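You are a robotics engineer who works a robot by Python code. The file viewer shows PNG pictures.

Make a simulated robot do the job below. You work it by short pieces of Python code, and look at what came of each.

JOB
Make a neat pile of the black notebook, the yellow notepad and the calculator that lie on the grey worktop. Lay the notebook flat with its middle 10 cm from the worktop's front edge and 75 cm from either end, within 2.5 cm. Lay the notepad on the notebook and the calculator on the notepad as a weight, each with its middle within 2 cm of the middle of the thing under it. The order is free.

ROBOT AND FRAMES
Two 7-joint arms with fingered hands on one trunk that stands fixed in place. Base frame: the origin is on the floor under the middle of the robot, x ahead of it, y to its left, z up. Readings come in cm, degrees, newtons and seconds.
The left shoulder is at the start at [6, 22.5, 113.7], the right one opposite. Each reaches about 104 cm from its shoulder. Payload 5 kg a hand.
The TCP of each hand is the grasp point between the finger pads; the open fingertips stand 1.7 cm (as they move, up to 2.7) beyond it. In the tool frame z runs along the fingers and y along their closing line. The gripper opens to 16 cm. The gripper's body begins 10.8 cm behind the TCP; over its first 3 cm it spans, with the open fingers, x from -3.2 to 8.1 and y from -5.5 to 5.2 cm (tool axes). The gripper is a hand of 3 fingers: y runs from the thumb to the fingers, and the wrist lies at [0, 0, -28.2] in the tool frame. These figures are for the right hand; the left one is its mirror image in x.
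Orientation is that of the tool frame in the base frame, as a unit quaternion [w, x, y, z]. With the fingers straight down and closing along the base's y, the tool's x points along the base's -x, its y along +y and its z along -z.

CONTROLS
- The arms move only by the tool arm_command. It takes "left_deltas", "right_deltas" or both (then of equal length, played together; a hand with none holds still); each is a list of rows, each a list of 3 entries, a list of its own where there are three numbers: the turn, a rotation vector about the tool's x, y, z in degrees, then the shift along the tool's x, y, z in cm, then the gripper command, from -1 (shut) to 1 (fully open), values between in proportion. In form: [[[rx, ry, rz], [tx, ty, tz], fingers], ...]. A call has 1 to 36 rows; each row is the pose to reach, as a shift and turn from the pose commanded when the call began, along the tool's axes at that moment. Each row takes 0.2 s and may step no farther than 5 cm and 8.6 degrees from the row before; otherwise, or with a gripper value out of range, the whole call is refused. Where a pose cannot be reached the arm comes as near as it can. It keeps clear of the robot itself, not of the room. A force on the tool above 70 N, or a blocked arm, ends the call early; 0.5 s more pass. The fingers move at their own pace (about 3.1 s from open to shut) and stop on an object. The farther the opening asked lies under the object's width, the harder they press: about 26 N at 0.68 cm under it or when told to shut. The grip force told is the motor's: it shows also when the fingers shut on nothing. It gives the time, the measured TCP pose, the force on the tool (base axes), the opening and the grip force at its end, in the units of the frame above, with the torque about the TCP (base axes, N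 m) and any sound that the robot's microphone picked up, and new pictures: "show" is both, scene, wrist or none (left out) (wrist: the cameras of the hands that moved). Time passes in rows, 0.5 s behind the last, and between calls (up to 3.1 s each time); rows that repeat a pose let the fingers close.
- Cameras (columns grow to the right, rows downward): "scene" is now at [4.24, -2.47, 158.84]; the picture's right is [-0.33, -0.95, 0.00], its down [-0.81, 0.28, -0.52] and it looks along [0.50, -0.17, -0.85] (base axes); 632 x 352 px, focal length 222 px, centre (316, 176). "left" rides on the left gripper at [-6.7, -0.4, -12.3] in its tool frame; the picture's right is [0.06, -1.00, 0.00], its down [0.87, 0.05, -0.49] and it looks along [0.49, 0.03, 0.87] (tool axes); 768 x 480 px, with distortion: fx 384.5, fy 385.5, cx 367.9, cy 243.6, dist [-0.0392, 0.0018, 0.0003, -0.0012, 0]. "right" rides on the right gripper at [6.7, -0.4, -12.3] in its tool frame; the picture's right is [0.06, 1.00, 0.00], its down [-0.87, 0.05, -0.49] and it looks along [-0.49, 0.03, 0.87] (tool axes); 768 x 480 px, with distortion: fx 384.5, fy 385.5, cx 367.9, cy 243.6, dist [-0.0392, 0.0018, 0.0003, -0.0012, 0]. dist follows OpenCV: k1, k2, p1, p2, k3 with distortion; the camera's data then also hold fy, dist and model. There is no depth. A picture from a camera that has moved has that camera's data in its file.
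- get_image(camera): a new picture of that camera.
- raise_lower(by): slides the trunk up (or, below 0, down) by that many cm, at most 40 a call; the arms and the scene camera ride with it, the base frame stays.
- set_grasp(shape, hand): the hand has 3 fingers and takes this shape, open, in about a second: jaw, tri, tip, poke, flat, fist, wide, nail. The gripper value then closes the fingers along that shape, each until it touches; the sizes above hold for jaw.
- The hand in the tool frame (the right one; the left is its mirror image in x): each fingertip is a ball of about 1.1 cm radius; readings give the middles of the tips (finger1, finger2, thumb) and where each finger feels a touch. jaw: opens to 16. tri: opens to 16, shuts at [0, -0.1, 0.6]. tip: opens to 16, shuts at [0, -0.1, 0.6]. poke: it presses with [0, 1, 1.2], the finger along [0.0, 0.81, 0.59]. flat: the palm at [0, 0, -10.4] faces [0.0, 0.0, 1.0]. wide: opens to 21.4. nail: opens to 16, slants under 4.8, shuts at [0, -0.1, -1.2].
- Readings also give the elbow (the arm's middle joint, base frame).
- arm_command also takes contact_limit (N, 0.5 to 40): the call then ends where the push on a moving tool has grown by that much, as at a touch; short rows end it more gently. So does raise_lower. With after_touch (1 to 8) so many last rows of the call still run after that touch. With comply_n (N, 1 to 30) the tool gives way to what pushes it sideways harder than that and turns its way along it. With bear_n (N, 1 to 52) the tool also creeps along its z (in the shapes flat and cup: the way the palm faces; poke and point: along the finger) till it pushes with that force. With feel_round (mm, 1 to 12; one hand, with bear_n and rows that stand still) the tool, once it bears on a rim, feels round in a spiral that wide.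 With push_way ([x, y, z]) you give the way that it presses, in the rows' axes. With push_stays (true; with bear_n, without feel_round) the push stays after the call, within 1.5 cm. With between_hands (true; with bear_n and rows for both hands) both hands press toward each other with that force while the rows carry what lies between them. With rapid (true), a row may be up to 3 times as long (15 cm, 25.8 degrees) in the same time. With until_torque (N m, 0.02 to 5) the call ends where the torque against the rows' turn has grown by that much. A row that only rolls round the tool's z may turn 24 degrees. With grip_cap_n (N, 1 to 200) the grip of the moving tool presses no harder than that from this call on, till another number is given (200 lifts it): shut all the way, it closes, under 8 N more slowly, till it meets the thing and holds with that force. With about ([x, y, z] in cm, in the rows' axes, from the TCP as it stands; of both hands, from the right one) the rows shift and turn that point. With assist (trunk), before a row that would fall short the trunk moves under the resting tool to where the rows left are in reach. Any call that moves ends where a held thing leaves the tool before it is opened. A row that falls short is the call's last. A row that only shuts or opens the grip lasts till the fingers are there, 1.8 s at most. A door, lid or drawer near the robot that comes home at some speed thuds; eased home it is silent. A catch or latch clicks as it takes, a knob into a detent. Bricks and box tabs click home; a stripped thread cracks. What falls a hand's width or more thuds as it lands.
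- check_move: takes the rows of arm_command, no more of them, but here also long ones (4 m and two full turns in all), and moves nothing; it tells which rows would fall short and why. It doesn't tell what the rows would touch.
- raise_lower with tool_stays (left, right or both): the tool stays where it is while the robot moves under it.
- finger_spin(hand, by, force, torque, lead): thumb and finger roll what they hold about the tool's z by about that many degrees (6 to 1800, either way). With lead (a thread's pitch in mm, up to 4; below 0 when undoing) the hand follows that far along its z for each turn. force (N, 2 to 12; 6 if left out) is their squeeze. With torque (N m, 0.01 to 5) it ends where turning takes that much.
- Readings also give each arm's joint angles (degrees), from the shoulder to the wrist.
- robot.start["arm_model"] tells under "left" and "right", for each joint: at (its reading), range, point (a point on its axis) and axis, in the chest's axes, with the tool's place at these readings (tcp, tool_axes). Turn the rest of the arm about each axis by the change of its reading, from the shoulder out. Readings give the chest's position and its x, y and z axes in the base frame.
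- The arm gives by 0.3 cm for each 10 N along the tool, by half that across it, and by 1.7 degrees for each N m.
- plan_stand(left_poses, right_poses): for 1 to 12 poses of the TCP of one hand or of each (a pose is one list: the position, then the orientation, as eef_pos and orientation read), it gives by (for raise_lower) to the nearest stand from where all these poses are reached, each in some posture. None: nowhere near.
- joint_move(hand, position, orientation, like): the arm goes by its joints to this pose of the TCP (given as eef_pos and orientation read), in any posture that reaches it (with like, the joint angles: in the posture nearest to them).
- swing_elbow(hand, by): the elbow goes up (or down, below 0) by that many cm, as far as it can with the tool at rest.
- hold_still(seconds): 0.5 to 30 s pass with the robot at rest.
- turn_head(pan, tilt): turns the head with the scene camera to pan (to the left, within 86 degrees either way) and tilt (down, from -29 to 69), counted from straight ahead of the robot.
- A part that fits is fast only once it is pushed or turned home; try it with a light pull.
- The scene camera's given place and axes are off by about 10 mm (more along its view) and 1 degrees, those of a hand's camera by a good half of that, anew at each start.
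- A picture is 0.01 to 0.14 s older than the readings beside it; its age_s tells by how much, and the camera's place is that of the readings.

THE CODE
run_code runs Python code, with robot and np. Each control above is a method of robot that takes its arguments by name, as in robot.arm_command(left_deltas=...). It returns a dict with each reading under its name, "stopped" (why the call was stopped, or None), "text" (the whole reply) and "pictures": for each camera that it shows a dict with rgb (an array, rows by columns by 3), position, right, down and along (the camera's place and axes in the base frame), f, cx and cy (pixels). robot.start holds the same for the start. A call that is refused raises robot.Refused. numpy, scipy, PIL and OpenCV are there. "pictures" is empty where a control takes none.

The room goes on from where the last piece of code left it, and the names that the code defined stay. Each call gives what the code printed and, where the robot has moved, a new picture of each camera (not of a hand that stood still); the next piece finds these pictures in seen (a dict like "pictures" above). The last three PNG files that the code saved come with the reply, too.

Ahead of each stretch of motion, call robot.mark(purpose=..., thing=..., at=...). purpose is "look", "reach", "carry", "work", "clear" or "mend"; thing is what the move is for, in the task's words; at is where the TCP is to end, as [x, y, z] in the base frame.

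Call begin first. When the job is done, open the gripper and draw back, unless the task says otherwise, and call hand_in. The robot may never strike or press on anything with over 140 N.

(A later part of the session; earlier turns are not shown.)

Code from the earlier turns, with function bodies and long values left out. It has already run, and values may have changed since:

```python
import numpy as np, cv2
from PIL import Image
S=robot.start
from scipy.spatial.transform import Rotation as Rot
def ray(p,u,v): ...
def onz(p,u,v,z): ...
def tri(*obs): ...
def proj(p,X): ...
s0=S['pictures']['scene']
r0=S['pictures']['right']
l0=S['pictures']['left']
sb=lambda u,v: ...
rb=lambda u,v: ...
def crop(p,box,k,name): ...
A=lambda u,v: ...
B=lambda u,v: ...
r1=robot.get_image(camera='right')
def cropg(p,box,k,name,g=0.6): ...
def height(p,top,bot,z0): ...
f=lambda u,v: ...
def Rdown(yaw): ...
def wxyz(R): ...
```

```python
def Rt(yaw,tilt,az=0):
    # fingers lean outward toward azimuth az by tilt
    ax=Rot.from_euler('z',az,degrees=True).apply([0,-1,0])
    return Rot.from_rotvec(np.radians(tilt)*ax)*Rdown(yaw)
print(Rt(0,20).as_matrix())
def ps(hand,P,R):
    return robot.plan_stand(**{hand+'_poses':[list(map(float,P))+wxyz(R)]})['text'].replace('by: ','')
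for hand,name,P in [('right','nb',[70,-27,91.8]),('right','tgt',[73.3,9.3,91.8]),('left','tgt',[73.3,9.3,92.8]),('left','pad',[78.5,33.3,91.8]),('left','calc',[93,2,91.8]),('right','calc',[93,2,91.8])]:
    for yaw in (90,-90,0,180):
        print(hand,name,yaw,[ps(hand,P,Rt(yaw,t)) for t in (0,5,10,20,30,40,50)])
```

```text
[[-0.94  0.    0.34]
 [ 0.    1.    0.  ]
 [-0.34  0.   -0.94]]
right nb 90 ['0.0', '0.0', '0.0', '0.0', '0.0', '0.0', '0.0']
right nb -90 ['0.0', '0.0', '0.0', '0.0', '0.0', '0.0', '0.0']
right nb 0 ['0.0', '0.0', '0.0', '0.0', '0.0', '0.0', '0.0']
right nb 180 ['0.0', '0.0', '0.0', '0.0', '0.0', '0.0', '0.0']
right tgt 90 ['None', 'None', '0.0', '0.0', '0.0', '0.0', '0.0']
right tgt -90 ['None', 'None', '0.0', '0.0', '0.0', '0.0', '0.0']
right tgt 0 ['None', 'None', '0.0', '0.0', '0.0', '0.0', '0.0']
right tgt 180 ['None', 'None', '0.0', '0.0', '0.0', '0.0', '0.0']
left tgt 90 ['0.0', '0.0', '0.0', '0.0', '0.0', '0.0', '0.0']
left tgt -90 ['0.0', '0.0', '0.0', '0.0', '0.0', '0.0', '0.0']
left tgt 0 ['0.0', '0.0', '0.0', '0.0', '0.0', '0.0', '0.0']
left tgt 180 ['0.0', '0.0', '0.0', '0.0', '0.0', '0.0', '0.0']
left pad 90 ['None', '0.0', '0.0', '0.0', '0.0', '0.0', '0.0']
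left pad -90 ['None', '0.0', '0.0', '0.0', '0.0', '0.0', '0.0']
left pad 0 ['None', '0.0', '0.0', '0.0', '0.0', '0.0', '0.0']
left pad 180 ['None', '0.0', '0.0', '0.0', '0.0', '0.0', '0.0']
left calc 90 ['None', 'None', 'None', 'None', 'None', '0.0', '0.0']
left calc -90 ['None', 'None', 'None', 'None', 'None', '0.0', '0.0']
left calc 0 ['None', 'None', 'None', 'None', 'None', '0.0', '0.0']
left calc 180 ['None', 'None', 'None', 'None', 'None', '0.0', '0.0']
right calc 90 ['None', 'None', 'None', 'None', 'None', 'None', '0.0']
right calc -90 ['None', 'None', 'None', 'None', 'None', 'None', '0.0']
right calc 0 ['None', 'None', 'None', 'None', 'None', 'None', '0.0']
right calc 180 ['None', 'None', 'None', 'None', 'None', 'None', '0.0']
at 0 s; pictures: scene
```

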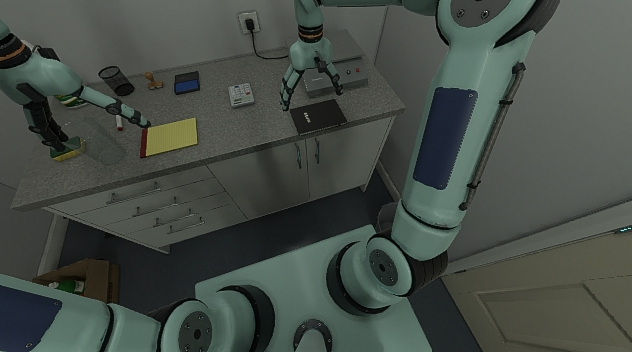

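```python
cur={}
for h in('left','right'):
    q=S[h+'_orientation']; cur[h]=[np.array(S[h+'_eef_pos']),Rot.from_quat([q[1],q[2],q[3],q[0]])]
def row(h,P,R,g):
    P0,R0=cur[h]
    return [list(map(float,(R0.inv()*R).as_rotvec(degrees=True))),list(map(float,R0.inv().apply(np.array(P,float)-P0))),float(g)]
def chk(h,poses):
    return robot.check_move(**{h+'_deltas':[row(h,P,R,1) for P,R in poses]})['text']
for y in (9.2,7,5,3):
    print('R tgt',y,chk('right',[([70,-27,100],Rdown(-90)),([70,-27,91.8],Rdown(-90)),([73.1,y,91.8],Rdown(-90))]))
for x,y in ((78.5,33.3),(78.5,31),(77.5,33.3),(76.5,33.3)):
    print('L pad',x,y,chk('left',[([70,33,105],Rdown(-90)),([x,y,91.8],Rdown(-90))]))
def onx(p,u,v,x):
    o,d=ray(p,u,v); return o+d*(x-o[0])/d[0]
for x in (65,66,67):
    print(x,'mid',onx(*rb(1340,375),x),onx(*rb(1045,215),x),'door',onx(*rb(727,330),x),onx(*rb(729,190),x),'end',onx(*rb(75,295),x),onx(*rb(415,170),x))
for x in (67,68,69):
    print(x,'scene mid',onx(*sb(828,662),x),onx(*sb(990,876),x),'door',onx(*sb(1222,557),x),onx(*sb(1239,800),x),'ends',onx(*sb(1568,470),x),onx(*sb(192,826),x))
```

```text
R tgt 9.2 every row is in reach
right fingertips at the last pose, as now bent (base frame): [[82.1, 10.7, 91.2], [82.1, 7.7, 91.2], [63.9, 9.1, 91.3]]
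R tgt 7 every row is in reach
right fingertips at the last pose, as now bent (base frame): [[82.1, 8.5, 91.2], [82.1, 5.5, 91.2], [63.9, 6.9, 91.3]]
R tgt 5 every row is in reach
right fingertips at the last pose, as now bent (base frame): [[82.1, 6.5, 91.2], [82.2, 3.5, 91.2], [63.9, 4.9, 91.3]]
R tgt 3 every row is in reach
right fingertips at the last pose, as now bent (base frame): [[82.1, 4.5, 91.2], [82.2, 1.5, 91.2], [64.0, 2.9, 91.3]]
L pad 78.5 33.3 every row is in reach
left fingertips at the last pose, as now bent (base frame): [[87.6, 31.8, 91.3], [87.6, 34.8, 91.3], [69.3, 33.3, 91.4]]
L pad 78.5 31 every row is in reach
left fingertips at the last pose, as now bent (base frame): [[87.6, 29.5, 91.3], [87.6, 32.5, 91.3], [69.3, 31.0, 91.4]]
L pad 77.5 33.3 every row is in reach
left fingertips at the last pose, as now bent (base frame): [[86.6, 31.8, 91.3], [86.6, 34.8, 91.3], [68.3, 33.3, 91.4]]
L pad 76.5 33.3 every row is in reach
left fingertips at the last pose, as now bent (base frame): [[85.6, 31.8, 91.3], [85.6, 34.8, 91.3], [67.3, 33.3, 91.4]]
65 mid [65.   17.2  81.92] [65.   17.68 29.03] door [ 65.   -20.15  81.19] [ 65.   -20.49  27.3 ] end [ 65.   -58.5   81.11] [ 65.   -58.45  26.2 ]
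66 mid [66.   19.87 78.86] [66.   20.39 22.21] door [ 66.   -20.12  78.08] [ 66.   -20.49  20.36] end [ 66.   -61.21  78.  ] [ 66.   -61.16  19.19]
67 mid [67.   22.55 75.81] [67.   23.11 15.39] door [ 67.   -20.1   74.97] [ 67.   -20.49  13.42] end [ 67.   -63.92  74.88] [ 67.   -63.86  12.17]
67 scene mid [67.   22.95 84.23] [67.   22.5  23.66] door [ 67.   -18.98  84.59] [ 67.   -19.26  23.22] ends [ 67.   -61.69  84.05] [67.   78.78 84.48]
68 scene mid [68.   23.35 83.04] [68.   22.9  21.51] door [ 68.   -19.24  83.41] [ 68.   -19.53  21.06] ends [ 68.   -62.63  82.86] [68.   80.08 83.3 ]
69 scene mid [69.   23.76 81.85] [69.   23.3  19.36] door [ 69.   -19.5   82.22] [ 69.  -19.8  18.9] ends [ 69.   -63.57  81.67] [69.   81.37 82.11]
at 0 s; pictures: scene
```

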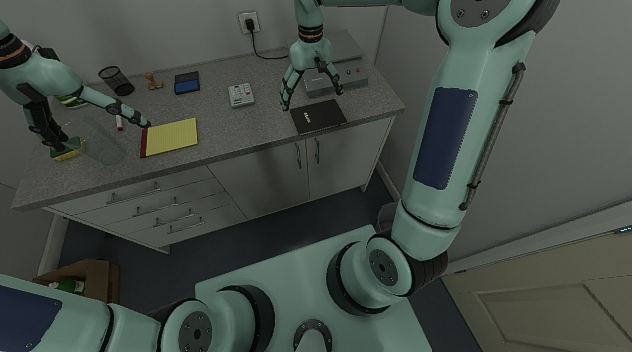

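```python
for t in (20,24,27,30,33):
    for x in (91.5,93):
        print('calc',t,x,chk('left',[([75,15,105],Rt(0,t)),([x,2,91.8],Rt(0,t))]).split('\n')[0][:250])
for P in ([73.1,9.2,95],[73.1,11,92],[73.1,13,92],[73.1,9.2,102]):
    print('R',P,chk('right',[([70,-27,100],Rdown(-90)),([70,-27,91.8],Rdown(-90)),(P,Rdown(-90))]).split('\n')[0][:250])
for P in ([78.5,33.3,100],[80,33.3,92],[81,33.3,92]):
    print('L',P,chk('left',[([70,33,105],Rdown(-90)),(P,Rdown(-90))]).split('\n')[0][:250])
```

```text
calc 20 91.5 left hand would fall short: row 2 (row 2: the arm is stretched; short by 3.7 cm and 0.0 degrees; no clear posture reaches the last pose from here; it does with the tool turned by [0.0, -30.0, 0.0] degrees about the base axes; with assist the robot lo
calc 20 93 left hand would fall short: row 2 (row 2: the arm is stretched; short by 5.5 cm and 0.0 degrees; no clear posture reaches the last pose from here; it does with the tool turned by [0.0, -30.0, 0.0] degrees about the base axes; with assist the robot lo
calc 24 91.5 left hand would fall short: row 2 (row 2: the arm is stretched; short by 1.3 cm and 0.0 degrees; no clear posture reaches the last pose from here; it does with the tool turned by [0.0, -30.0, 0.0] degrees about the base axes; with assist the robot lo
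calc 24 93 left hand would fall short: row 2 (row 2: the arm is stretched; short by 3.1 cm and 0.0 degrees; no clear posture reaches the last pose from here; it does with the tool turned by [0.0, -30.0, 0.0] degrees about the base axes; with assist the robot lo
calc 27 91.5 every row is in reach
calc 27 93 left hand would fall short: row 2 (row 2: the arm is stretched; short by 1.4 cm and 0.0 degrees; no clear posture reaches the last pose from here; it does with the tool turned by [0.0, -30.0, 0.0] degrees about the base axes; with assist the robot lo
calc 30 91.5 every row is in reach
calc 30 93 every row is in reach
calc 33 91.5 every row is in reach
calc 33 93 every row is in reach
R [73.1, 9.2, 95] every row is in reach
R [73.1, 11, 92] every row is in reach
R [73.1, 13, 92] every row is in reach
R [73.1, 9.2, 102] every row is in reach
L [78.5, 33.3, 100] every row is in reach
L [80, 33.3, 92] every row is in reach
L [81, 33.3, 92] every row is in reach
at 0 s; pictures: scene
```

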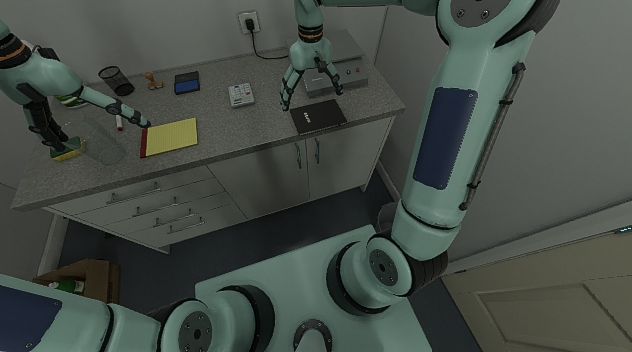

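```python
from scipy.spatial.transform import Slerp
from scipy.interpolate import PchipInterpolator
last={}
def show(r,h):
    print('stopped',r['stopped'],'t',r.get('t'))
    for k,v in r.items():
        if k.startswith(h+'_') or k in('sound','chest position'): print('  ',k,v)
def upd(r,h):
    q=r[h+'_orientation']; return [np.array(r[h+'_eef_pos']),Rot.from_quat([q[1],q[2],q[3],q[0]])]
def path(h,wps,R1=None,vmax=3.5,wmax=7.0,nmin=3,rfrac=1.0):
    P0,R0=cur[h]; R1=R0 if R1 is None else R1
    W=np.array([P0]+[np.array(w,float) for w in wps])
    d=np.r_[0,np.cumsum(np.maximum(np.linalg.norm(np.diff(W,axis=0),axis=1),1e-3))]
    f=PchipInterpolator(d/d[-1],W); sl=Slerp([0,1],Rot.concatenate([R0,R1]))
    for n in range(nmin,37):
        t=np.arange(n+1)/n; a=0.25
        s=np.where(t<a,t*t/(2*a*(1-a)),np.where(t>1-a,1-(1-t)**2/(2*a*(1-a)),(t-a/2)/(1-a)))
        s=np.clip(s,0,1);Ps=f(s);Rs=sl(np.clip(s/rfrac,0,1))
        if np.linalg.norm(np.diff(Ps,axis=0),axis=1).max()<=vmax and np.degrees((Rs[:-1].inv()*Rs[1:]).magnitude()).max()<=wmax: break
    return [(Ps[i],Rs[i]) for i in range(1,n+1)]
def go(h,poses,g,**kw):
    gs=g if np.ndim(g) else [g]*len(poses)
    rows=[row(h,P,R,x) for (P,R),x in zip(poses,gs)]
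    r=robot.arm_command(**{h+'_deltas':rows},**kw)
    cur[h]=[np.array(poses[-1][0],float),poses[-1][1]] if not r['stopped'] else upd(r,h)
    last[h]=r; print(r['text']); return r
robot.mark(purpose='reach',thing='black notebook',at=[70,-26.8,91])
r=robot.set_grasp(shape='wide',hand='right'); show(r,'right')
r=go('right',path('right',[[67,-25,107],[69.8,-26.8,99]],Rdown(-90),rfrac=0.9),0.66)
```

```text
stopped None t 0.9
   right_eef_pos [57.59, -19.83, 112.55]
   right_orientation [-0.001, 0.002, 1.0, 0.001]
   right_contact_force [0.1, 0.0, 0.6]
   right_torque [-0.03, -0.02, -0.03]
   right_finger_gap 21.26
   right_gripper_force 0.1
   right_shape wide
   right_fingertips [[1.52, 11.79, -1.19], [-1.54, 11.83, -1.07], [-0.02, -11.98, -1.52]]
   right_joint angles [-6.1, 23.0, 9.0, 91.4, -49.1, 86.3, -91.9]
   right_elbow [25.24, -32.29, 147.46]
   chest position [-0.03, -0.05, 113.64]
t: 5.1
left_eef_pos: [53.93, 34.21, 119.74]
left_orientation: [0.0, 0.0, 1.0, 0.0]
left_contact_force: [0.1, 0.2, 0.5]
left_torque: [-0.03, 0.02, 0.02]
left_finger_gap: 15.98
left_gripper_force: 0.0
left_shape: jaw
left_fingertips: [[-1.49, 9.08, 0.6], [1.53, 9.07, 0.62], [0.03, -9.23, 0.51]]
left_joint angles: [-1.7, 12.4, -1.0, 87.3, -49.7, 97.3, 64.4]
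left_elbow: [18.41, 35.61, 150.09]
right_eef_pos: [70.0, -26.77, 99.06]
right_orientation: [0.0, 0.705, 0.709, 0.0]
right_contact_force: [1.2, 0.0, 0.6]
right_torque: [-0.01, 0.04, 0.0]
right_finger_gap: 17.85
right_gripper_force: 0.1
right_shape: wide
right_fingertips: [[1.49, 9.99, 0.06], [-1.46, 9.99, 0.16], [-0.02, -10.07, -0.07]]
right_joint angles: [-4.9, 44.0, -7.7, 72.4, -37.7, 76.3, -15.3]
right_elbow: [36.83, -29.34, 139.3]
right joints allow a turn about the tool's z of: [280.0, -170.0]
trunk travel left (down, up): [-52.5, 6.5]
chest position: [-0.01, -0.05, 113.64]
chest axes: [[1.0, 0.0, -0.0003], [0.0, 1.0, 0.0], [0.0003, 0.0, 1.0]]
head pan, tilt: [-19.0, 58.4]
at 5 s; pictures: scene, right
```

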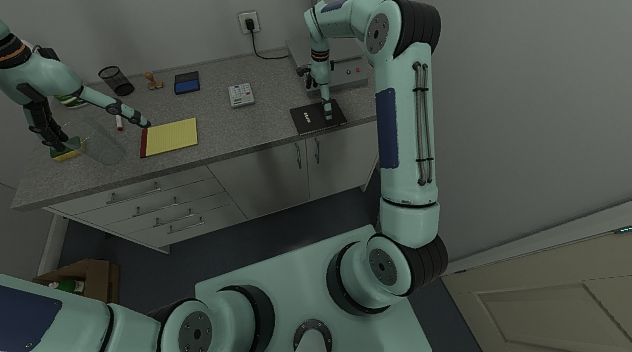

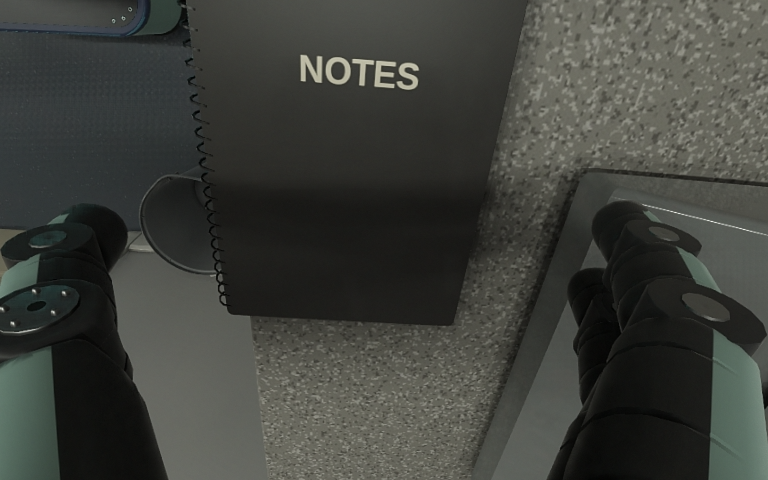

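```python
r2=seen['right']; s2=seen['scene']
def feat(p):
    sift=cv2.SIFT_create(6000,contrastThreshold=0.02); g=cv2.cvtColor(p['rgb'],cv2.COLOR_RGB2GRAY)
    return g
print(tri((r0,398/2-.5,592/2-.5),(r2,453,325)))
print(tri((r0,353/2-.5,327/2-.5),(r2,228,314)))
print('N/S',tri((r0,672/2-.5,444/2-.5),(r2,300,81)),tri((r0,695/2-.5,444/2-.5),(r2,301,55)))
for z in (90.5,91,91.5):
    print(z,[onz(r2,*q,z)[:2] for q in [(228,314),(453,325),(527,2),(490,165),(188,2),(208,160)]])
    print('  edge',[onz(r2,*q,z-1)[:2] for q in [(251,320),(267,478)]],'scale',[onz(r2,*q,z-1)[:2] for q in [(580,172),(472,478)]])
img=r2['rgb'].copy()
P,R=upd(last['right'],'right')
for t in last['right']['right_fingertips']:
    X=P+R.apply(t); u=proj(r2,X)[0]; d=(X-r2['position'])@r2['along']
    cv2.circle(img,(int(u[0]),int(u[1])),int(384*1.1/d),(255,0,0),1)
Image.fromarray((255*(img/255.)**0.7).astype(np.uint8)).resize((1536,960),Image.BICUBIC).save('a.png')
```

```text
(array([ 75.95, -36.32,  93.02]), [0.18, 0.18])
(array([ 61.94, -36.18,  93.12]), [0.03, 0.03])
N/S (array([ 66.6 , -22.51,  93.33]), [0.07, 0.07]) (array([ 66.63, -21.47,  93.14]), [0.08, 0.08])
90.5 [array([ 60.85, -38.4 ]), array([ 76.7 , -38.28]), array([ 76.79, -18.66]), array([ 76.72, -26.59]), array([ 60.94, -19.74]), array([ 60.94, -27.38])]
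  edge [array([ 62.08, -39.71]), array([ 61.88, -60.63])] scale [array([ 82.59, -26.89]), array([ 82.72, -59.19])]
91 [array([ 61.06, -37.97]), array([ 76.53, -37.85]), array([ 76.61, -18.7 ]), array([ 76.55, -26.44]), array([ 61.14, -19.76]), array([ 61.14, -27.21])]
  edge [array([ 62.25, -39.26]), array([ 62.06, -59.71])] scale [array([ 82.29, -26.74]), array([ 82.41, -58.3 ])]
91.5 [array([ 61.26, -37.54]), array([ 76.35, -37.42]), array([ 76.44, -18.74]), array([ 76.37, -26.29]), array([ 61.35, -19.77]), array([ 61.35, -27.04])]
  edge [array([ 62.42, -38.82]), array([ 62.23, -58.79])] scale [array([ 81.99, -26.59]), array([ 82.11, -57.42])]
at 5 s; pictures: a.png
```

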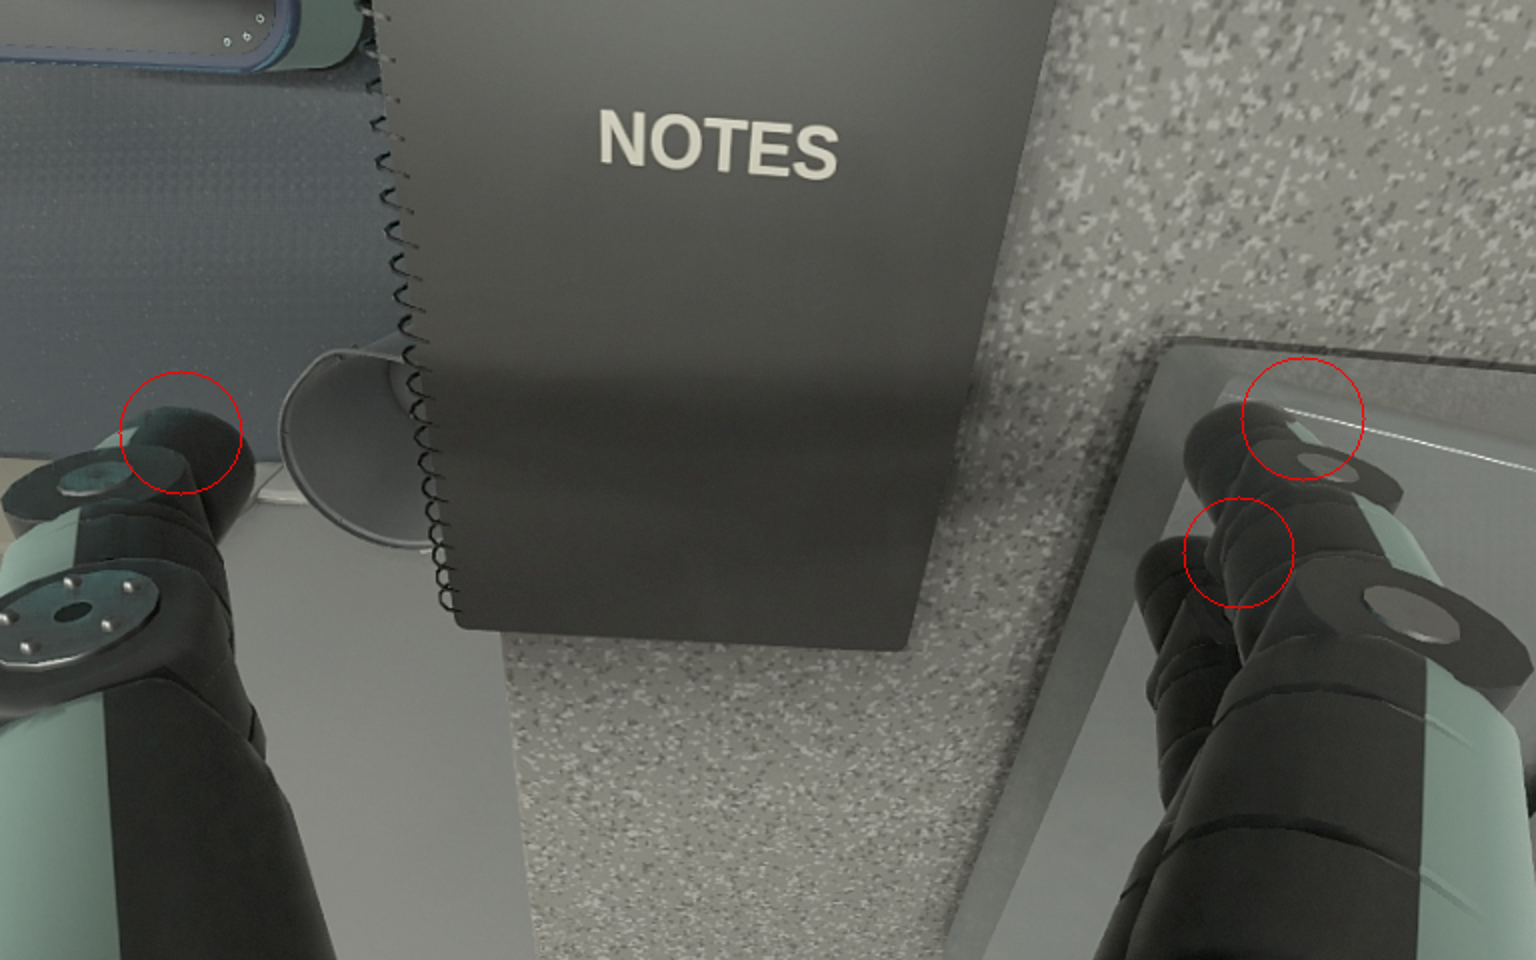

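```python
def tiles(items,k,name,g=0.55):
    ims=[]
    for p,(u,v),w in items:
        a=(255*(p['rgb']/255.)**g).astype(np.uint8)
        ims.append(np.array(Image.fromarray(a).crop((u,v,u+w,v+w)).resize((w*k,w*k),Image.BICUBIC)))
    n=3; rows=[np.hstack(ims[i:i+n]) for i in range(0,len(ims),n)]
    Image.fromarray(np.vstack(rows)).save(name)
tiles([(r0,(75,180),100),(r0,(545,175),100),(r0,(520,240),100),(r2,(45,185),100),(r2,(575,180),100),(r2,(545,250),100)],5,'a.png')
cropg(s0,(265,20,365,130),10,'b.png',0.7)
cropg(s2,(275,30,375,140),10,'c.png',0.7)
```

```text
at 5 s; pictures: a.png, b.png, c.png
```

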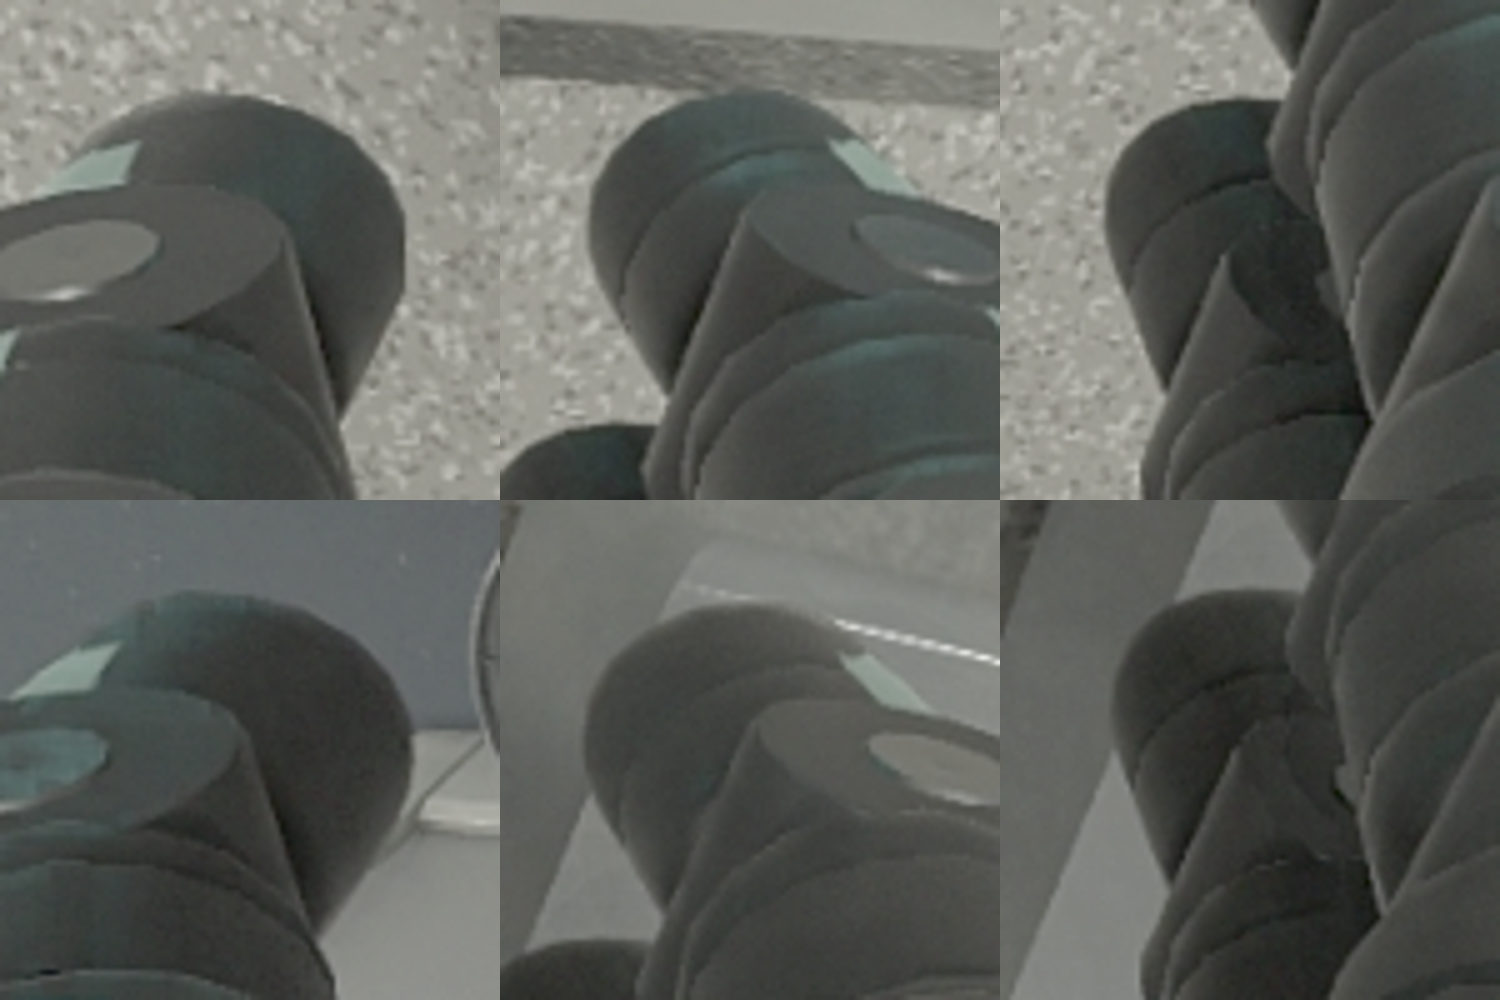

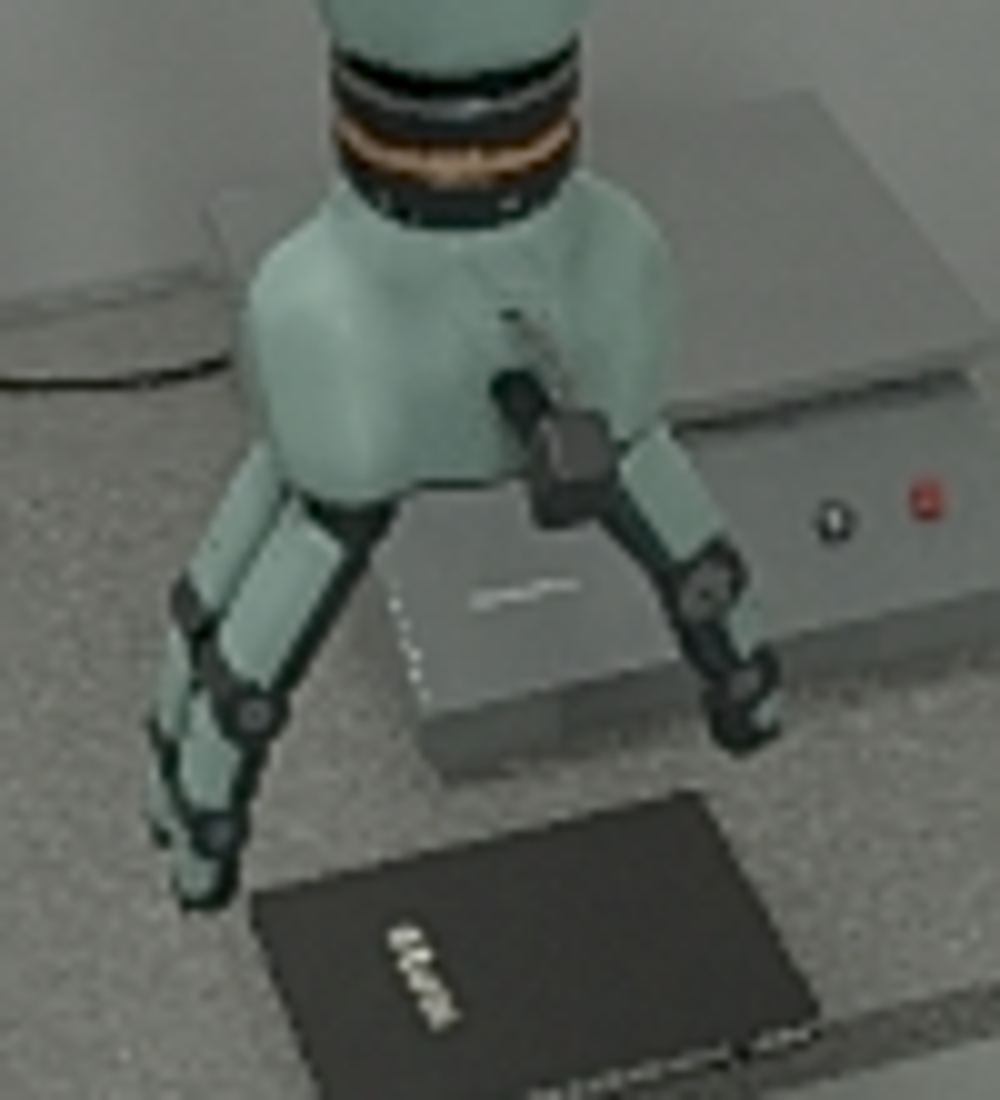

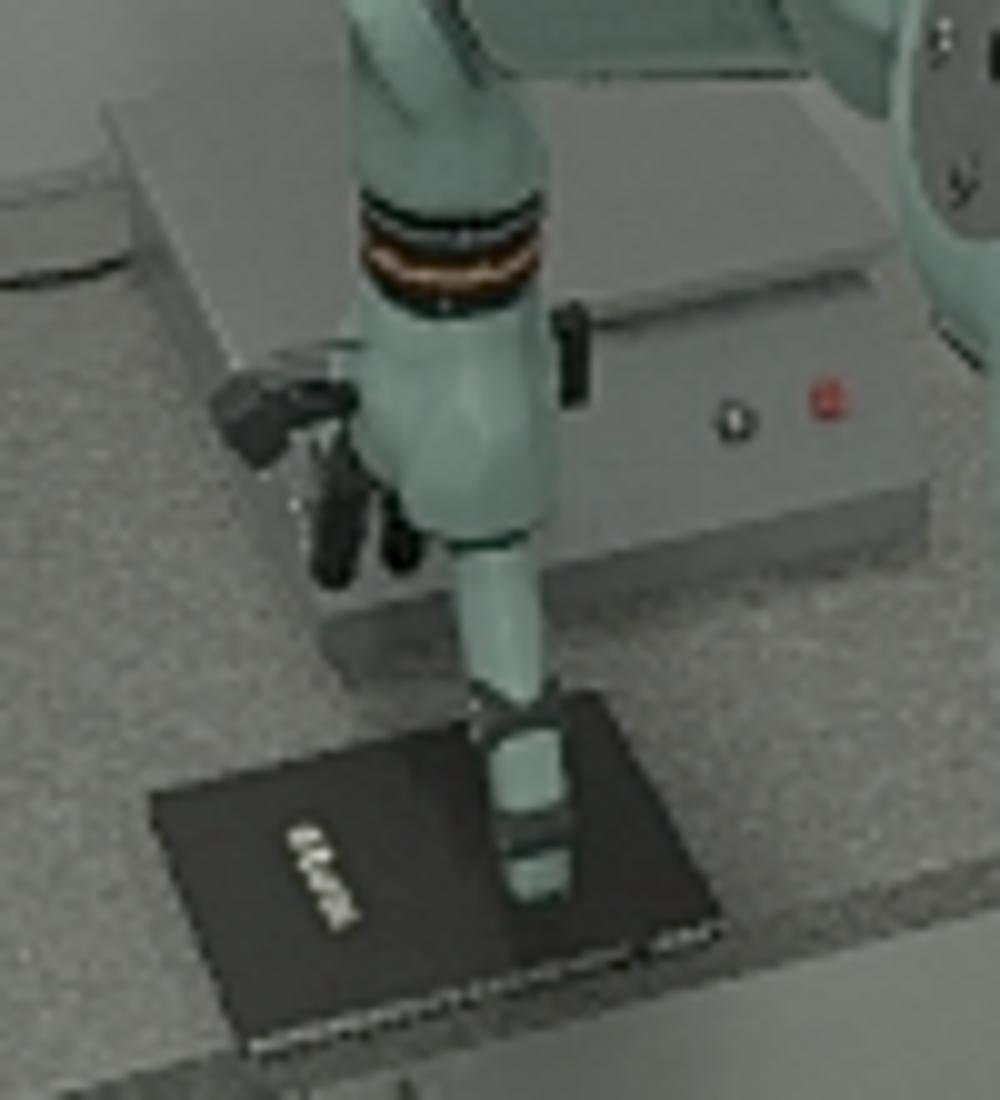

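```python
from scipy.optimize import least_squares
def ortho(p,z,x0,x1,y0,y1,k=10):
    xs=np.arange(x1,x0,-1/k); ys=np.arange(y1,y0,-1/k)
    X,Y=np.meshgrid(xs,ys,indexing='ij')
    pts=np.stack([X.ravel(),Y.ravel(),np.full(X.size,z)],1)
    c=pts-p['position']; c=np.stack([c@p['right'],c@p['down'],c@p['along']],1)
    x=c[:,0]/c[:,2];y=c[:,1]/c[:,2]
    if 'dist' in p:
        k1,k2,p1,p2,_=p['dist']; r=x*x+y*y; s=1+k1*r+k2*r*r
        u=p['cx']+p['f']*(x*s+2*p1*x*y+p2*(r+2*x*x)); v=p['cy']+p['fy']*(y*s+p1*(r+2*y*y)+2*p2*x*y)
        u[(r>3)|(c[:,2]<0)]=-10
    else: u=p['cx']+p['f']*x; v=p['cy']+p['f']*y
    return cv2.remap(p['rgb'],u.reshape(X.shape).astype(np.float32),v.reshape(X.shape).astype(np.float32),cv2.INTER_CUBIC)
def match(pa,pb,z,box,k=12,w=18,sr=22,step=24,thr=0.7):
    x0,x1,y0,y1=box
    a=cv2.cvtColor(ortho(pa,z,*box,k),cv2.COLOR_RGB2GRAY).astype(np.float32);b=cv2.cvtColor(ortho(pb,z,*box,k),cv2.COLOR_RGB2GRAY).astype(np.float32)
    za,zb=a==0,b==0
    hp=lambda i:cv2.GaussianBlur(i,(0,0),1)-cv2.GaussianBlur(i,(0,0),4)
    a,b=hp(a),hp(b);out=[]
    for i in range(w+sr,a.shape[0]-w-sr,step):
        for j in range(w+sr,a.shape[1]-w-sr,step):
            T=a[i-w:i+w+1,j-w:j+w+1]
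            if za[i-w:i+w+1,j-w:j+w+1].any() or T.std()<2 or np.median(np.abs(T))<0.45*T.std(): continue
            m=cv2.matchTemplate(b[i-w-sr:i+w+sr+1,j-w-sr:j+w+sr+1],T,cv2.TM_CCOEFF_NORMED)
            ii,jj=np.unravel_index(m.argmax(),m.shape)
            if m.max()<thr or min(ii,jj)==0 or max(ii,jj)==2*sr: continue
            di=ii-sr+0.5*(m[ii-1,jj]-m[ii+1,jj])/(m[ii-1,jj]-2*m[ii,jj]+m[ii+1,jj]);dj=jj-sr+0.5*(m[ii,jj-1]-m[ii,jj+1])/(m[ii,jj-1]-2*m[ii,jj]+m[ii,jj+1])
            out.append((proj(pa,[x1-i/k,y1-j/k,z])[0],proj(pb,[x1-(i+di)/k,y1-(j+dj)/k,z])[0],m.max()))
    return out
M02=match(r0,r2,92,(60,95,-60,-10),step=12,thr=0.6)
print(len(M02))
for a,b,c in M02[::4]: print(*tri((r0,*a),(r2,*b)),round(float(c),2))
```

```text
237
[ 95.4  -15.4   88.56] [0.65, 0.65] 1.0
[122.95 -18.52  66.72] [0.04, 0.04] 1.0
[104.68 -13.86  80.05] [0.44, 0.44] 1.0
[ 75.75 -20.19 105.19] [0.68, 0.68] 0.95
[109.64 -10.87  73.88] [0.15, 0.15] 0.71
[ 85.74 -23.06  94.51] [0.05, 0.05] 0.79
[ 85.19 -23.1   94.18] [0.04, 0.04] 0.9
[ 84.41 -22.21  94.07] [0.01, 0.01] 0.91
[ 83.96 -19.49  93.6 ] [0.1, 0.1] 0.73
[ 81.09 -15.86  95.5 ] [0.02, 0.02] 0.88
[ 83.   -21.32  93.62] [0.03, 0.03] 0.91
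[ 82.45 -14.84  92.96] [0.35, 0.35] 0.62
[ 82.22 -22.26  93.45] [0.01, 0.01] 0.93
[ 81.83 -15.96  93.68] [0.77, 0.77] 0.86
[ 81.44 -23.22  93.26] [0.01, 0.01] 0.91
[ 80.6  -21.35  93.14] [0.05, 0.05] 0.89
[ 80.7  -25.14  92.99] [0.05, 0.05] 0.81
[ 81.1  -34.99  92.33] [0.23, 0.23] 0.62
[ 77.45 -16.05  95.44] [0.18, 0.18] 0.9
[ 79.74 -22.3   93.03] [0.03, 0.03] 0.95
[ 79.86 -26.13  92.84] [0.06, 0.06] 0.79
[ 80.01 -30.04  92.58] [0.13, 0.13] 0.63
[ 80.14 -34.01  92.34] [0.2, 0.2] 0.7
[ 80.29 -38.06  92.11] [0.24, 0.24] 0.67
[ 78.92 -20.41  92.85] [0.07, 0.07] 0.92
[ 78.88 -24.22  92.89] [0.01, 0.01] 0.92
[ 79.01 -28.08  92.66] [0.1, 0.1] 0.83
[ 79.16 -32.05  92.4 ] [0.16, 0.16] 0.84
[ 79.27 -36.05  92.19] [0.21, 0.21] 0.81
[ 79.4  -40.11  91.99] [0.24, 0.24] 0.81
[ 75.96 -16.55  95.34] [0.21, 0.21] 0.88
[ 77.97 -23.27  92.83] [0.01, 0.01] 0.92
[ 78.06 -27.13  92.67] [0.07, 0.07] 0.83
[ 78.18 -31.07  92.42] [0.14, 0.14] 0.8
[ 78.29 -35.06  92.21] [0.19, 0.19] 0.86
[ 78.4  -39.11  92.02] [0.23, 0.23] 0.86
[ 75.46 -16.49  94.84] [0.21, 0.21] 0.95
[ 77.01 -24.23  92.8 ] [0.0, 0.0] 0.7
[ 77.15 -28.12  92.56] [0.08, 0.08] 0.7
[ 77.38 -38.09  92.07] [0.22, 0.22] 0.8
[ 76.38 -14.97  92.08] [0.62, 0.62] 0.96
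[ 76.45 -40.13  91.97] [0.23, 0.23] 0.89
[ 75.46 -40.13  91.97] [0.23, 0.23] 0.86
[ 74.58 -54.33  91.61] [0.35, 0.35] 0.65
[ 73.51 -40.15  91.94] [0.22, 0.22] 0.72
[ 72.5  -39.14  91.98] [0.2, 0.2] 0.79
[ 71.57 -53.31  91.64] [0.32, 0.32] 0.69
[ 69.83 -22.31  93.41] [0.06, 0.06] 0.95
[ 68.59 -51.3   91.67] [0.3, 0.3] 0.63
[ 67.58 -48.25  91.74] [0.27, 0.27] 0.64
[ 66.59 -50.29  91.68] [0.28, 0.28] 0.85
[ 65.62 -43.26  91.78] [0.2, 0.2] 0.63
[ 65.59 -47.26  91.74] [0.25, 0.25] 0.84
[ 65.59 -51.31  91.66] [0.29, 0.29] 0.88
[ 64.6  -43.24  91.8 ] [0.21, 0.21] 0.8
[ 64.6  -47.28  91.73] [0.24, 0.24] 0.88
[ 64.6  -51.32  91.66] [0.28, 0.28] 0.86
[ 63.62 -42.25  91.8 ] [0.19, 0.19] 0.8
[ 63.61 -46.29  91.73] [0.23, 0.23] 0.8
[ 63.6  -50.32  91.66] [0.27, 0.27] 0.78
at 5 s; pictures: none, as the robot has not moved
```

```python
def corr(p,e):
    C=np.stack([p['right'],p['down'],p['along']],1); q=dict(p)
    q['position']=np.array(p['position'])+C@e[:3]
    C2=C@Rot.from_rotvec(e[3:6],degrees=True).as_matrix()
    q['right'],q['down'],q['along']=C2.T; return q
def tipsw(r,h):
    P,R=upd(r,h); return [P+R.apply(t) for t in r[h+'_fingertips']]
rd2=last['right']
good=[]
for a,b,c in M02:
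    X,res=tri((r0,*a),(r2,*b))
    if c>0.7 and res[0]<0.35 and 91.5<X[2]<93.2 and ((X[1]<-38.5 and X[0]<80) or (77.5<X[0]<80.5)): good.append((a,b))
print(len(good))
sil=[]
def addsil(p,X,rad,off,pts):
    for u,v in pts: sil.append((p,X,rad,off[0]+u/5-.5,off[1]+v/5-.5))
T0=tipsw(S,'right');T2=tipsw(rd2,'right');TL=tipsw(S,'left')
addsil(r0,T0[2],1,(75,180),[(120,122),(220,92),(330,125),(390,185),(405,240)])
addsil(r0,T0[0],0,(545,175),[(90,230),(110,160),(170,110),(245,90),(320,112)])
addsil(r0,T0[1],0,(520,240),[(106,210),(125,150),(170,113),(240,100)])
addsil(r2,T2[2],1,(45,185),[(110,120),(210,90),(320,118),(390,185),(412,260)])
addsil(r2,T2[0],0,(575,180),[(85,240),(105,170),(170,120),(245,103),(320,120)])
addsil(r2,T2[1],0,(545,250),[(114,205),(135,140),(185,102),(255,89)])
stips=[(T0[0],265+20.8-.5,20+88-.5),(T0[2],265+74.5-.5,20+72.2-.5),(T2[0],275+33.3-.5,30+56.5-.5),(T2[1],275+40-.5,30+55.2-.5),(T2[2],275+53.7-.5,30+88-.5),(TL[2],585/4-.5,495/4-.5),(TL[1],235/4-.5,585/4-.5),(TL[0],255/4-.5,548/4-.5)]
cross=[(B(198,398)[1:],rb(787,611)[1:],1.0),(B(648,289)[1:],rb(398,593)[1:],1.0),(B(772,520)[1:],rb(351,326)[1:],1.0),(B(298,642)[1:],rb(817,353)[1:],1.0),
       (A(776,832)[1:],(688+58.5-.5,255+19-.5),0.8),(A(1279,331)[1:],(450+46-.5,345+61-.5),2.0),(A(1168,268)[1:],(450+63.7-.5,345+91-.5),2.0)]
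cornR=B(1358,376)[1:];cornL=(165/16-.5,160+775/16-.5)
def resid(x,pr=False):
    er,es,z,rad=x[:6],x[6:12],x[12],x[13:15]
    a0,a2,ss=corr(r0,er),corr(r2,er),corr(s0,es); o=[]
    o1=np.concatenate([(onz(a0,*a,z)-onz(a2,*b,z))[:2] for a,b in good])/0.1
    o2=[]
    for p,X,k,u,v in sil:
        oo,d=ray(a0 if p is r0 else a2,u,v); o2.append((np.linalg.norm(np.cross(X-oo,d))-rad[k])/0.15)
    o3=np.concatenate([proj(ss,X)[0]-(u,v) for X,u,v in stips])/0.8
    o4=np.concatenate([(onz(ss,*a,z+h)-onz(a0,*b,z+h))[:2] for a,b,h in cross])/0.3
    cr,cl=onz(ss,*cornR,z),onz(ss,*cornL,z)
    o5=[(np.linalg.norm(cr-cl)-150)/0.6]
    o6=np.r_[er[:3]/0.5,er[3:]/0.6,es[:2]/0.8,es[2]/1.5,es[3:]/1.0,(rad-[1.1,1.2])/0.05]
    if pr: print([round(float(np.std(k)),2) for k in(o1,o2,o3,o4)],o5,o3,o4,cr,cl,(cr+cl)/2)
    return np.r_[o1,o2,o3,o4,o5,o6]
fit=least_squares(resid,np.r_[np.zeros(12),92,1.1,1.2],loss='soft_l1'); print(fit.x); resid(fit.x,True)
ER,ES,ZT=fit.x[:6],fit.x[6:12],fit.x[12]
a0,a2,ss=corr(r0,ER),corr(r2,ER),corr(s0,ES)
print('nb0',[onz(a0,*b,ZT+1)[:2] for a,b,h in cross[:4]])
print('nb2',[onz(a2,*q,ZT+1)[:2] for q in [(227,315),(454,326),(527,2),(490,165),(188,2),(208,160)]])
print('edge',[onz(a2,*q,ZT)[:2] for q in [(251,320),(267,478)]],[onz(a0,*rb(*q)[1:],ZT)[:2] for q in [(20,318),(340,338),(830,365),(1120,386),(1500,410)]])
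print('pad',*[onz(ss,*A(*q)[1:],ZT+.8)[:2] for q in [(222,692),(755,572),(776,832),(202,968)]])
print('calc',*[onz(ss,*A(*q)[1:],ZT+2)[:2] for q in [(1080,268),(1295,225),(1345,405),(1118,462)]])
```

```text
106
[ 0.23 -0.68 -0.58 -0.43  0.57 -0.34 -0.03  0.34 -2.09 -1.04  0.4  -0.32
 90.89  1.15  1.16]
[0.13, 0.72, 0.66, 0.48] [np.float64(-1.395521758746554)] [ 0.6   0.24 -0.33  0.15 -0.22 -0.39 -0.32 -0.33 -0.4  -0.09 -0.74 -0.71
  1.98  0.4  -0.83 -0.04] [-0.31 -0.55 -0.04 -0.35  0.2   0.13  0.26 -0.36  0.63  0.84  0.71  0.74
 -0.39  0.68] [ 62.62 -65.22  90.89] [62.22 83.94 90.89] [62.42  9.36 90.89]
nb0 [array([ 76.57, -15.41]), array([ 76.81, -36.55]), array([ 61.91, -36.49]), array([ 61.77, -15.6 ])]
nb2 [array([ 61.71, -36.84]), array([ 76.88, -36.64]), array([ 76.64, -17.94]), array([ 76.68, -25.43]), array([ 61.74, -19.11]), array([ 61.79, -26.3 ])]
edge [array([ 62.95, -38.04]), array([ 62.91, -58.15])] [array([ 62.79, -52.62]), array([ 62.88, -37.59]), array([ 62.66, -14.78]), array([62.68, -0.61]), array([62.38, 19.71])]
pad [84.82 44.2 ] [84.97 23.35] [70.25 23.47] [70.33 44.22]
calc [98.75  7.59] [98.71 -2.31] [85.86 -2.2 ] [85.38  7.74]
at 5 s; pictures: none, as the robot has not moved
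```

```python
def brief(r,h):
    print('stopped',r['stopped'],'| t',r['t'])
    for l in r['text'].split('\n'):
        if not l.startswith(('left_' if h=='right' else 'right_','chest a','head','trunk','t:')): print('  ',l)
def go(h,poses,g,**kw):
    gs=g if np.ndim(g) else [g]*len(poses)
    rows=[row(h,P,R,x) for (P,R),x in zip(poses,gs)]
    r=robot.arm_command(**{h+'_deltas':rows},**kw)
    cur[h]=upd(r,h); last[h]=r; brief(r,h); return r
cur['right']=upd(last['right'],'right')
gw=lambda gap:2*gap/21.4-1
RN=Rdown(-90)
robot.mark(purpose='reach',thing='black notebook',at=[69.15,-26.05,92.5])
ps_=[(np.array([69.6,-26.4,98.2]),RN),(np.array([69.2,-26.1,96.7]),RN),(np.array([69.15,-26.05,95.2]),RN)]+[(np.array([69.15,-26.05,z]),RN) for z in (94.5,94.0,93.6,93.3,93.0,92.8,92.6,92.4,92.2,92.0,91.8,91.6)]
r=go('right',ps_,gw(16.9),contact_limit=3,show='both')
```

```text
stopped stopped in row 8 (right hand): the force on the tool changed by as much as was asked; the commanded pose now lies on the row's line, as far along as the tool got | t 8.4
   right_eef_pos: [69.2, -26.06, 93.64]
   right_orientation: [0.002, 0.707, 0.707, 0.002]
   right_contact_force: [-0.5, -0.2, 0.5]
   right_torque: [0.01, -0.1, 0.02]
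   right_finger_gap: 16.92
   right_gripper_force: 0.0
   right_shape: wide
   right_fingertips: [[1.57, 9.6, 0.34], [-1.54, 9.65, 0.31], [0.01, -9.66, 0.22]]
   right_touch: [[1.44, 9.55, 1.27], [-1.55, 9.53, 1.33], -]
   right_joint angles: [-4.0, 45.9, -7.6, 78.2, -35.7, 66.4, -9.6]
   right_elbow: [37.3, -29.43, 137.78]
   right joints allow a turn about the tool's z of: [280.0, -170.0]
   chest position: [-0.05, -0.04, 113.64]
   stopped in row 8 (right hand): the force on the tool changed by as much as was asked; the commanded pose now lies on the row's line, as far along as the tool got
at 8 s; pictures: scene, right
```

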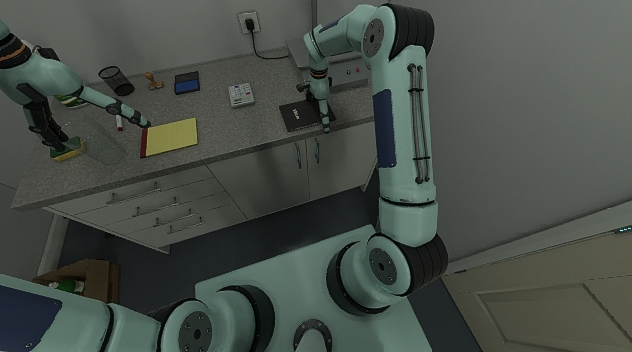

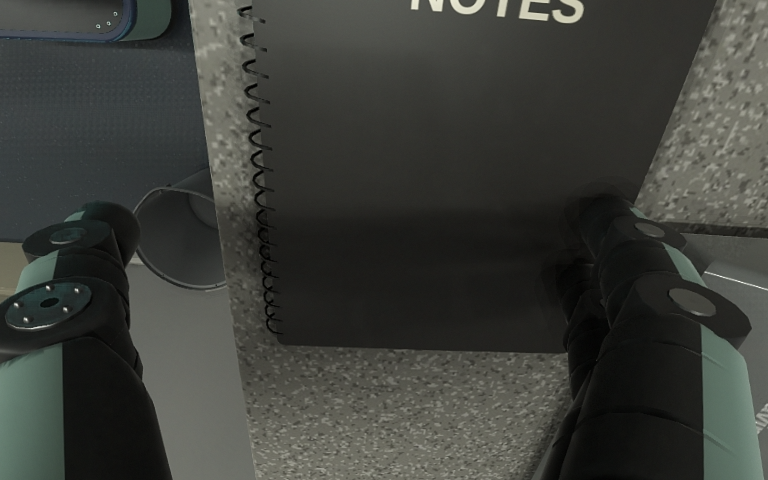

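```python
r3=seen['right']; s3=seen['scene']; a3=corr(r3,ER); ss3=corr(s3,ES)
r3b=robot.get_image(camera='right')['pictures']['right']
print('diff',np.abs(r3b['rgb'].astype(float)-r3['rgb']).mean())
print('nb3',[onz(a3,*q,92.1)[:2] for q in [(279,345),(560,353),(718,2),(640,190),(252,2),(266,190)]])
print('edge',[onz(a3,*q,91.1)[:2] for q in [(189,2),(222,260),(256,478)]])
def grid(img,x0,x1,y0,y1,k,st=5):
    img=img.copy()
    for x in range(int(np.ceil(x0/st))*st,int(x1)+1,st):
        i=int(round((x1-x)*k)); cv2.line(img,(0,i),(12,i),(255,0,0),1); cv2.putText(img,str(x),(14,i+4),0,0.4,(255,255,0),1)
    for y in range(int(np.ceil(y0/st))*st,int(y1)+1,st):
        j=int(round((y1-y)*k)); cv2.line(img,(j,0),(j,12),(255,0,0),1); cv2.putText(img,str(y),(j-8,24),0,0.4,(255,255,0),1)
    return img
def osave(ps,z,box,k,name,g=0.7,ax=0):
    ims=[grid((255*(ortho(p,z,*box,k)/255.)**g).astype(np.uint8),*box,k) for p in ps]
    Image.fromarray(np.concatenate(ims,ax)).save(name)
osave([corr(s2,ES),ss3],92.1,(55,105,-50,60),12,'a.png')
osave([a2,a3],92.1,(55,88,-42,-8),22,'b.png',ax=1)
```

```text
diff 0.8953233506944445
nb3 [array([ 65.49, -32.71]), array([ 79.83, -32.48]), array([ 80.19, -16.92]), array([ 80.21, -23.48]), array([ 65.26, -18.22]), array([ 65.36, -24.51])]
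edge [array([ 62.9 , -18.31]), array([ 62.88, -28.53]), array([ 62.99, -46.8 ])]
at 8 s; pictures: a.png, b.png
```

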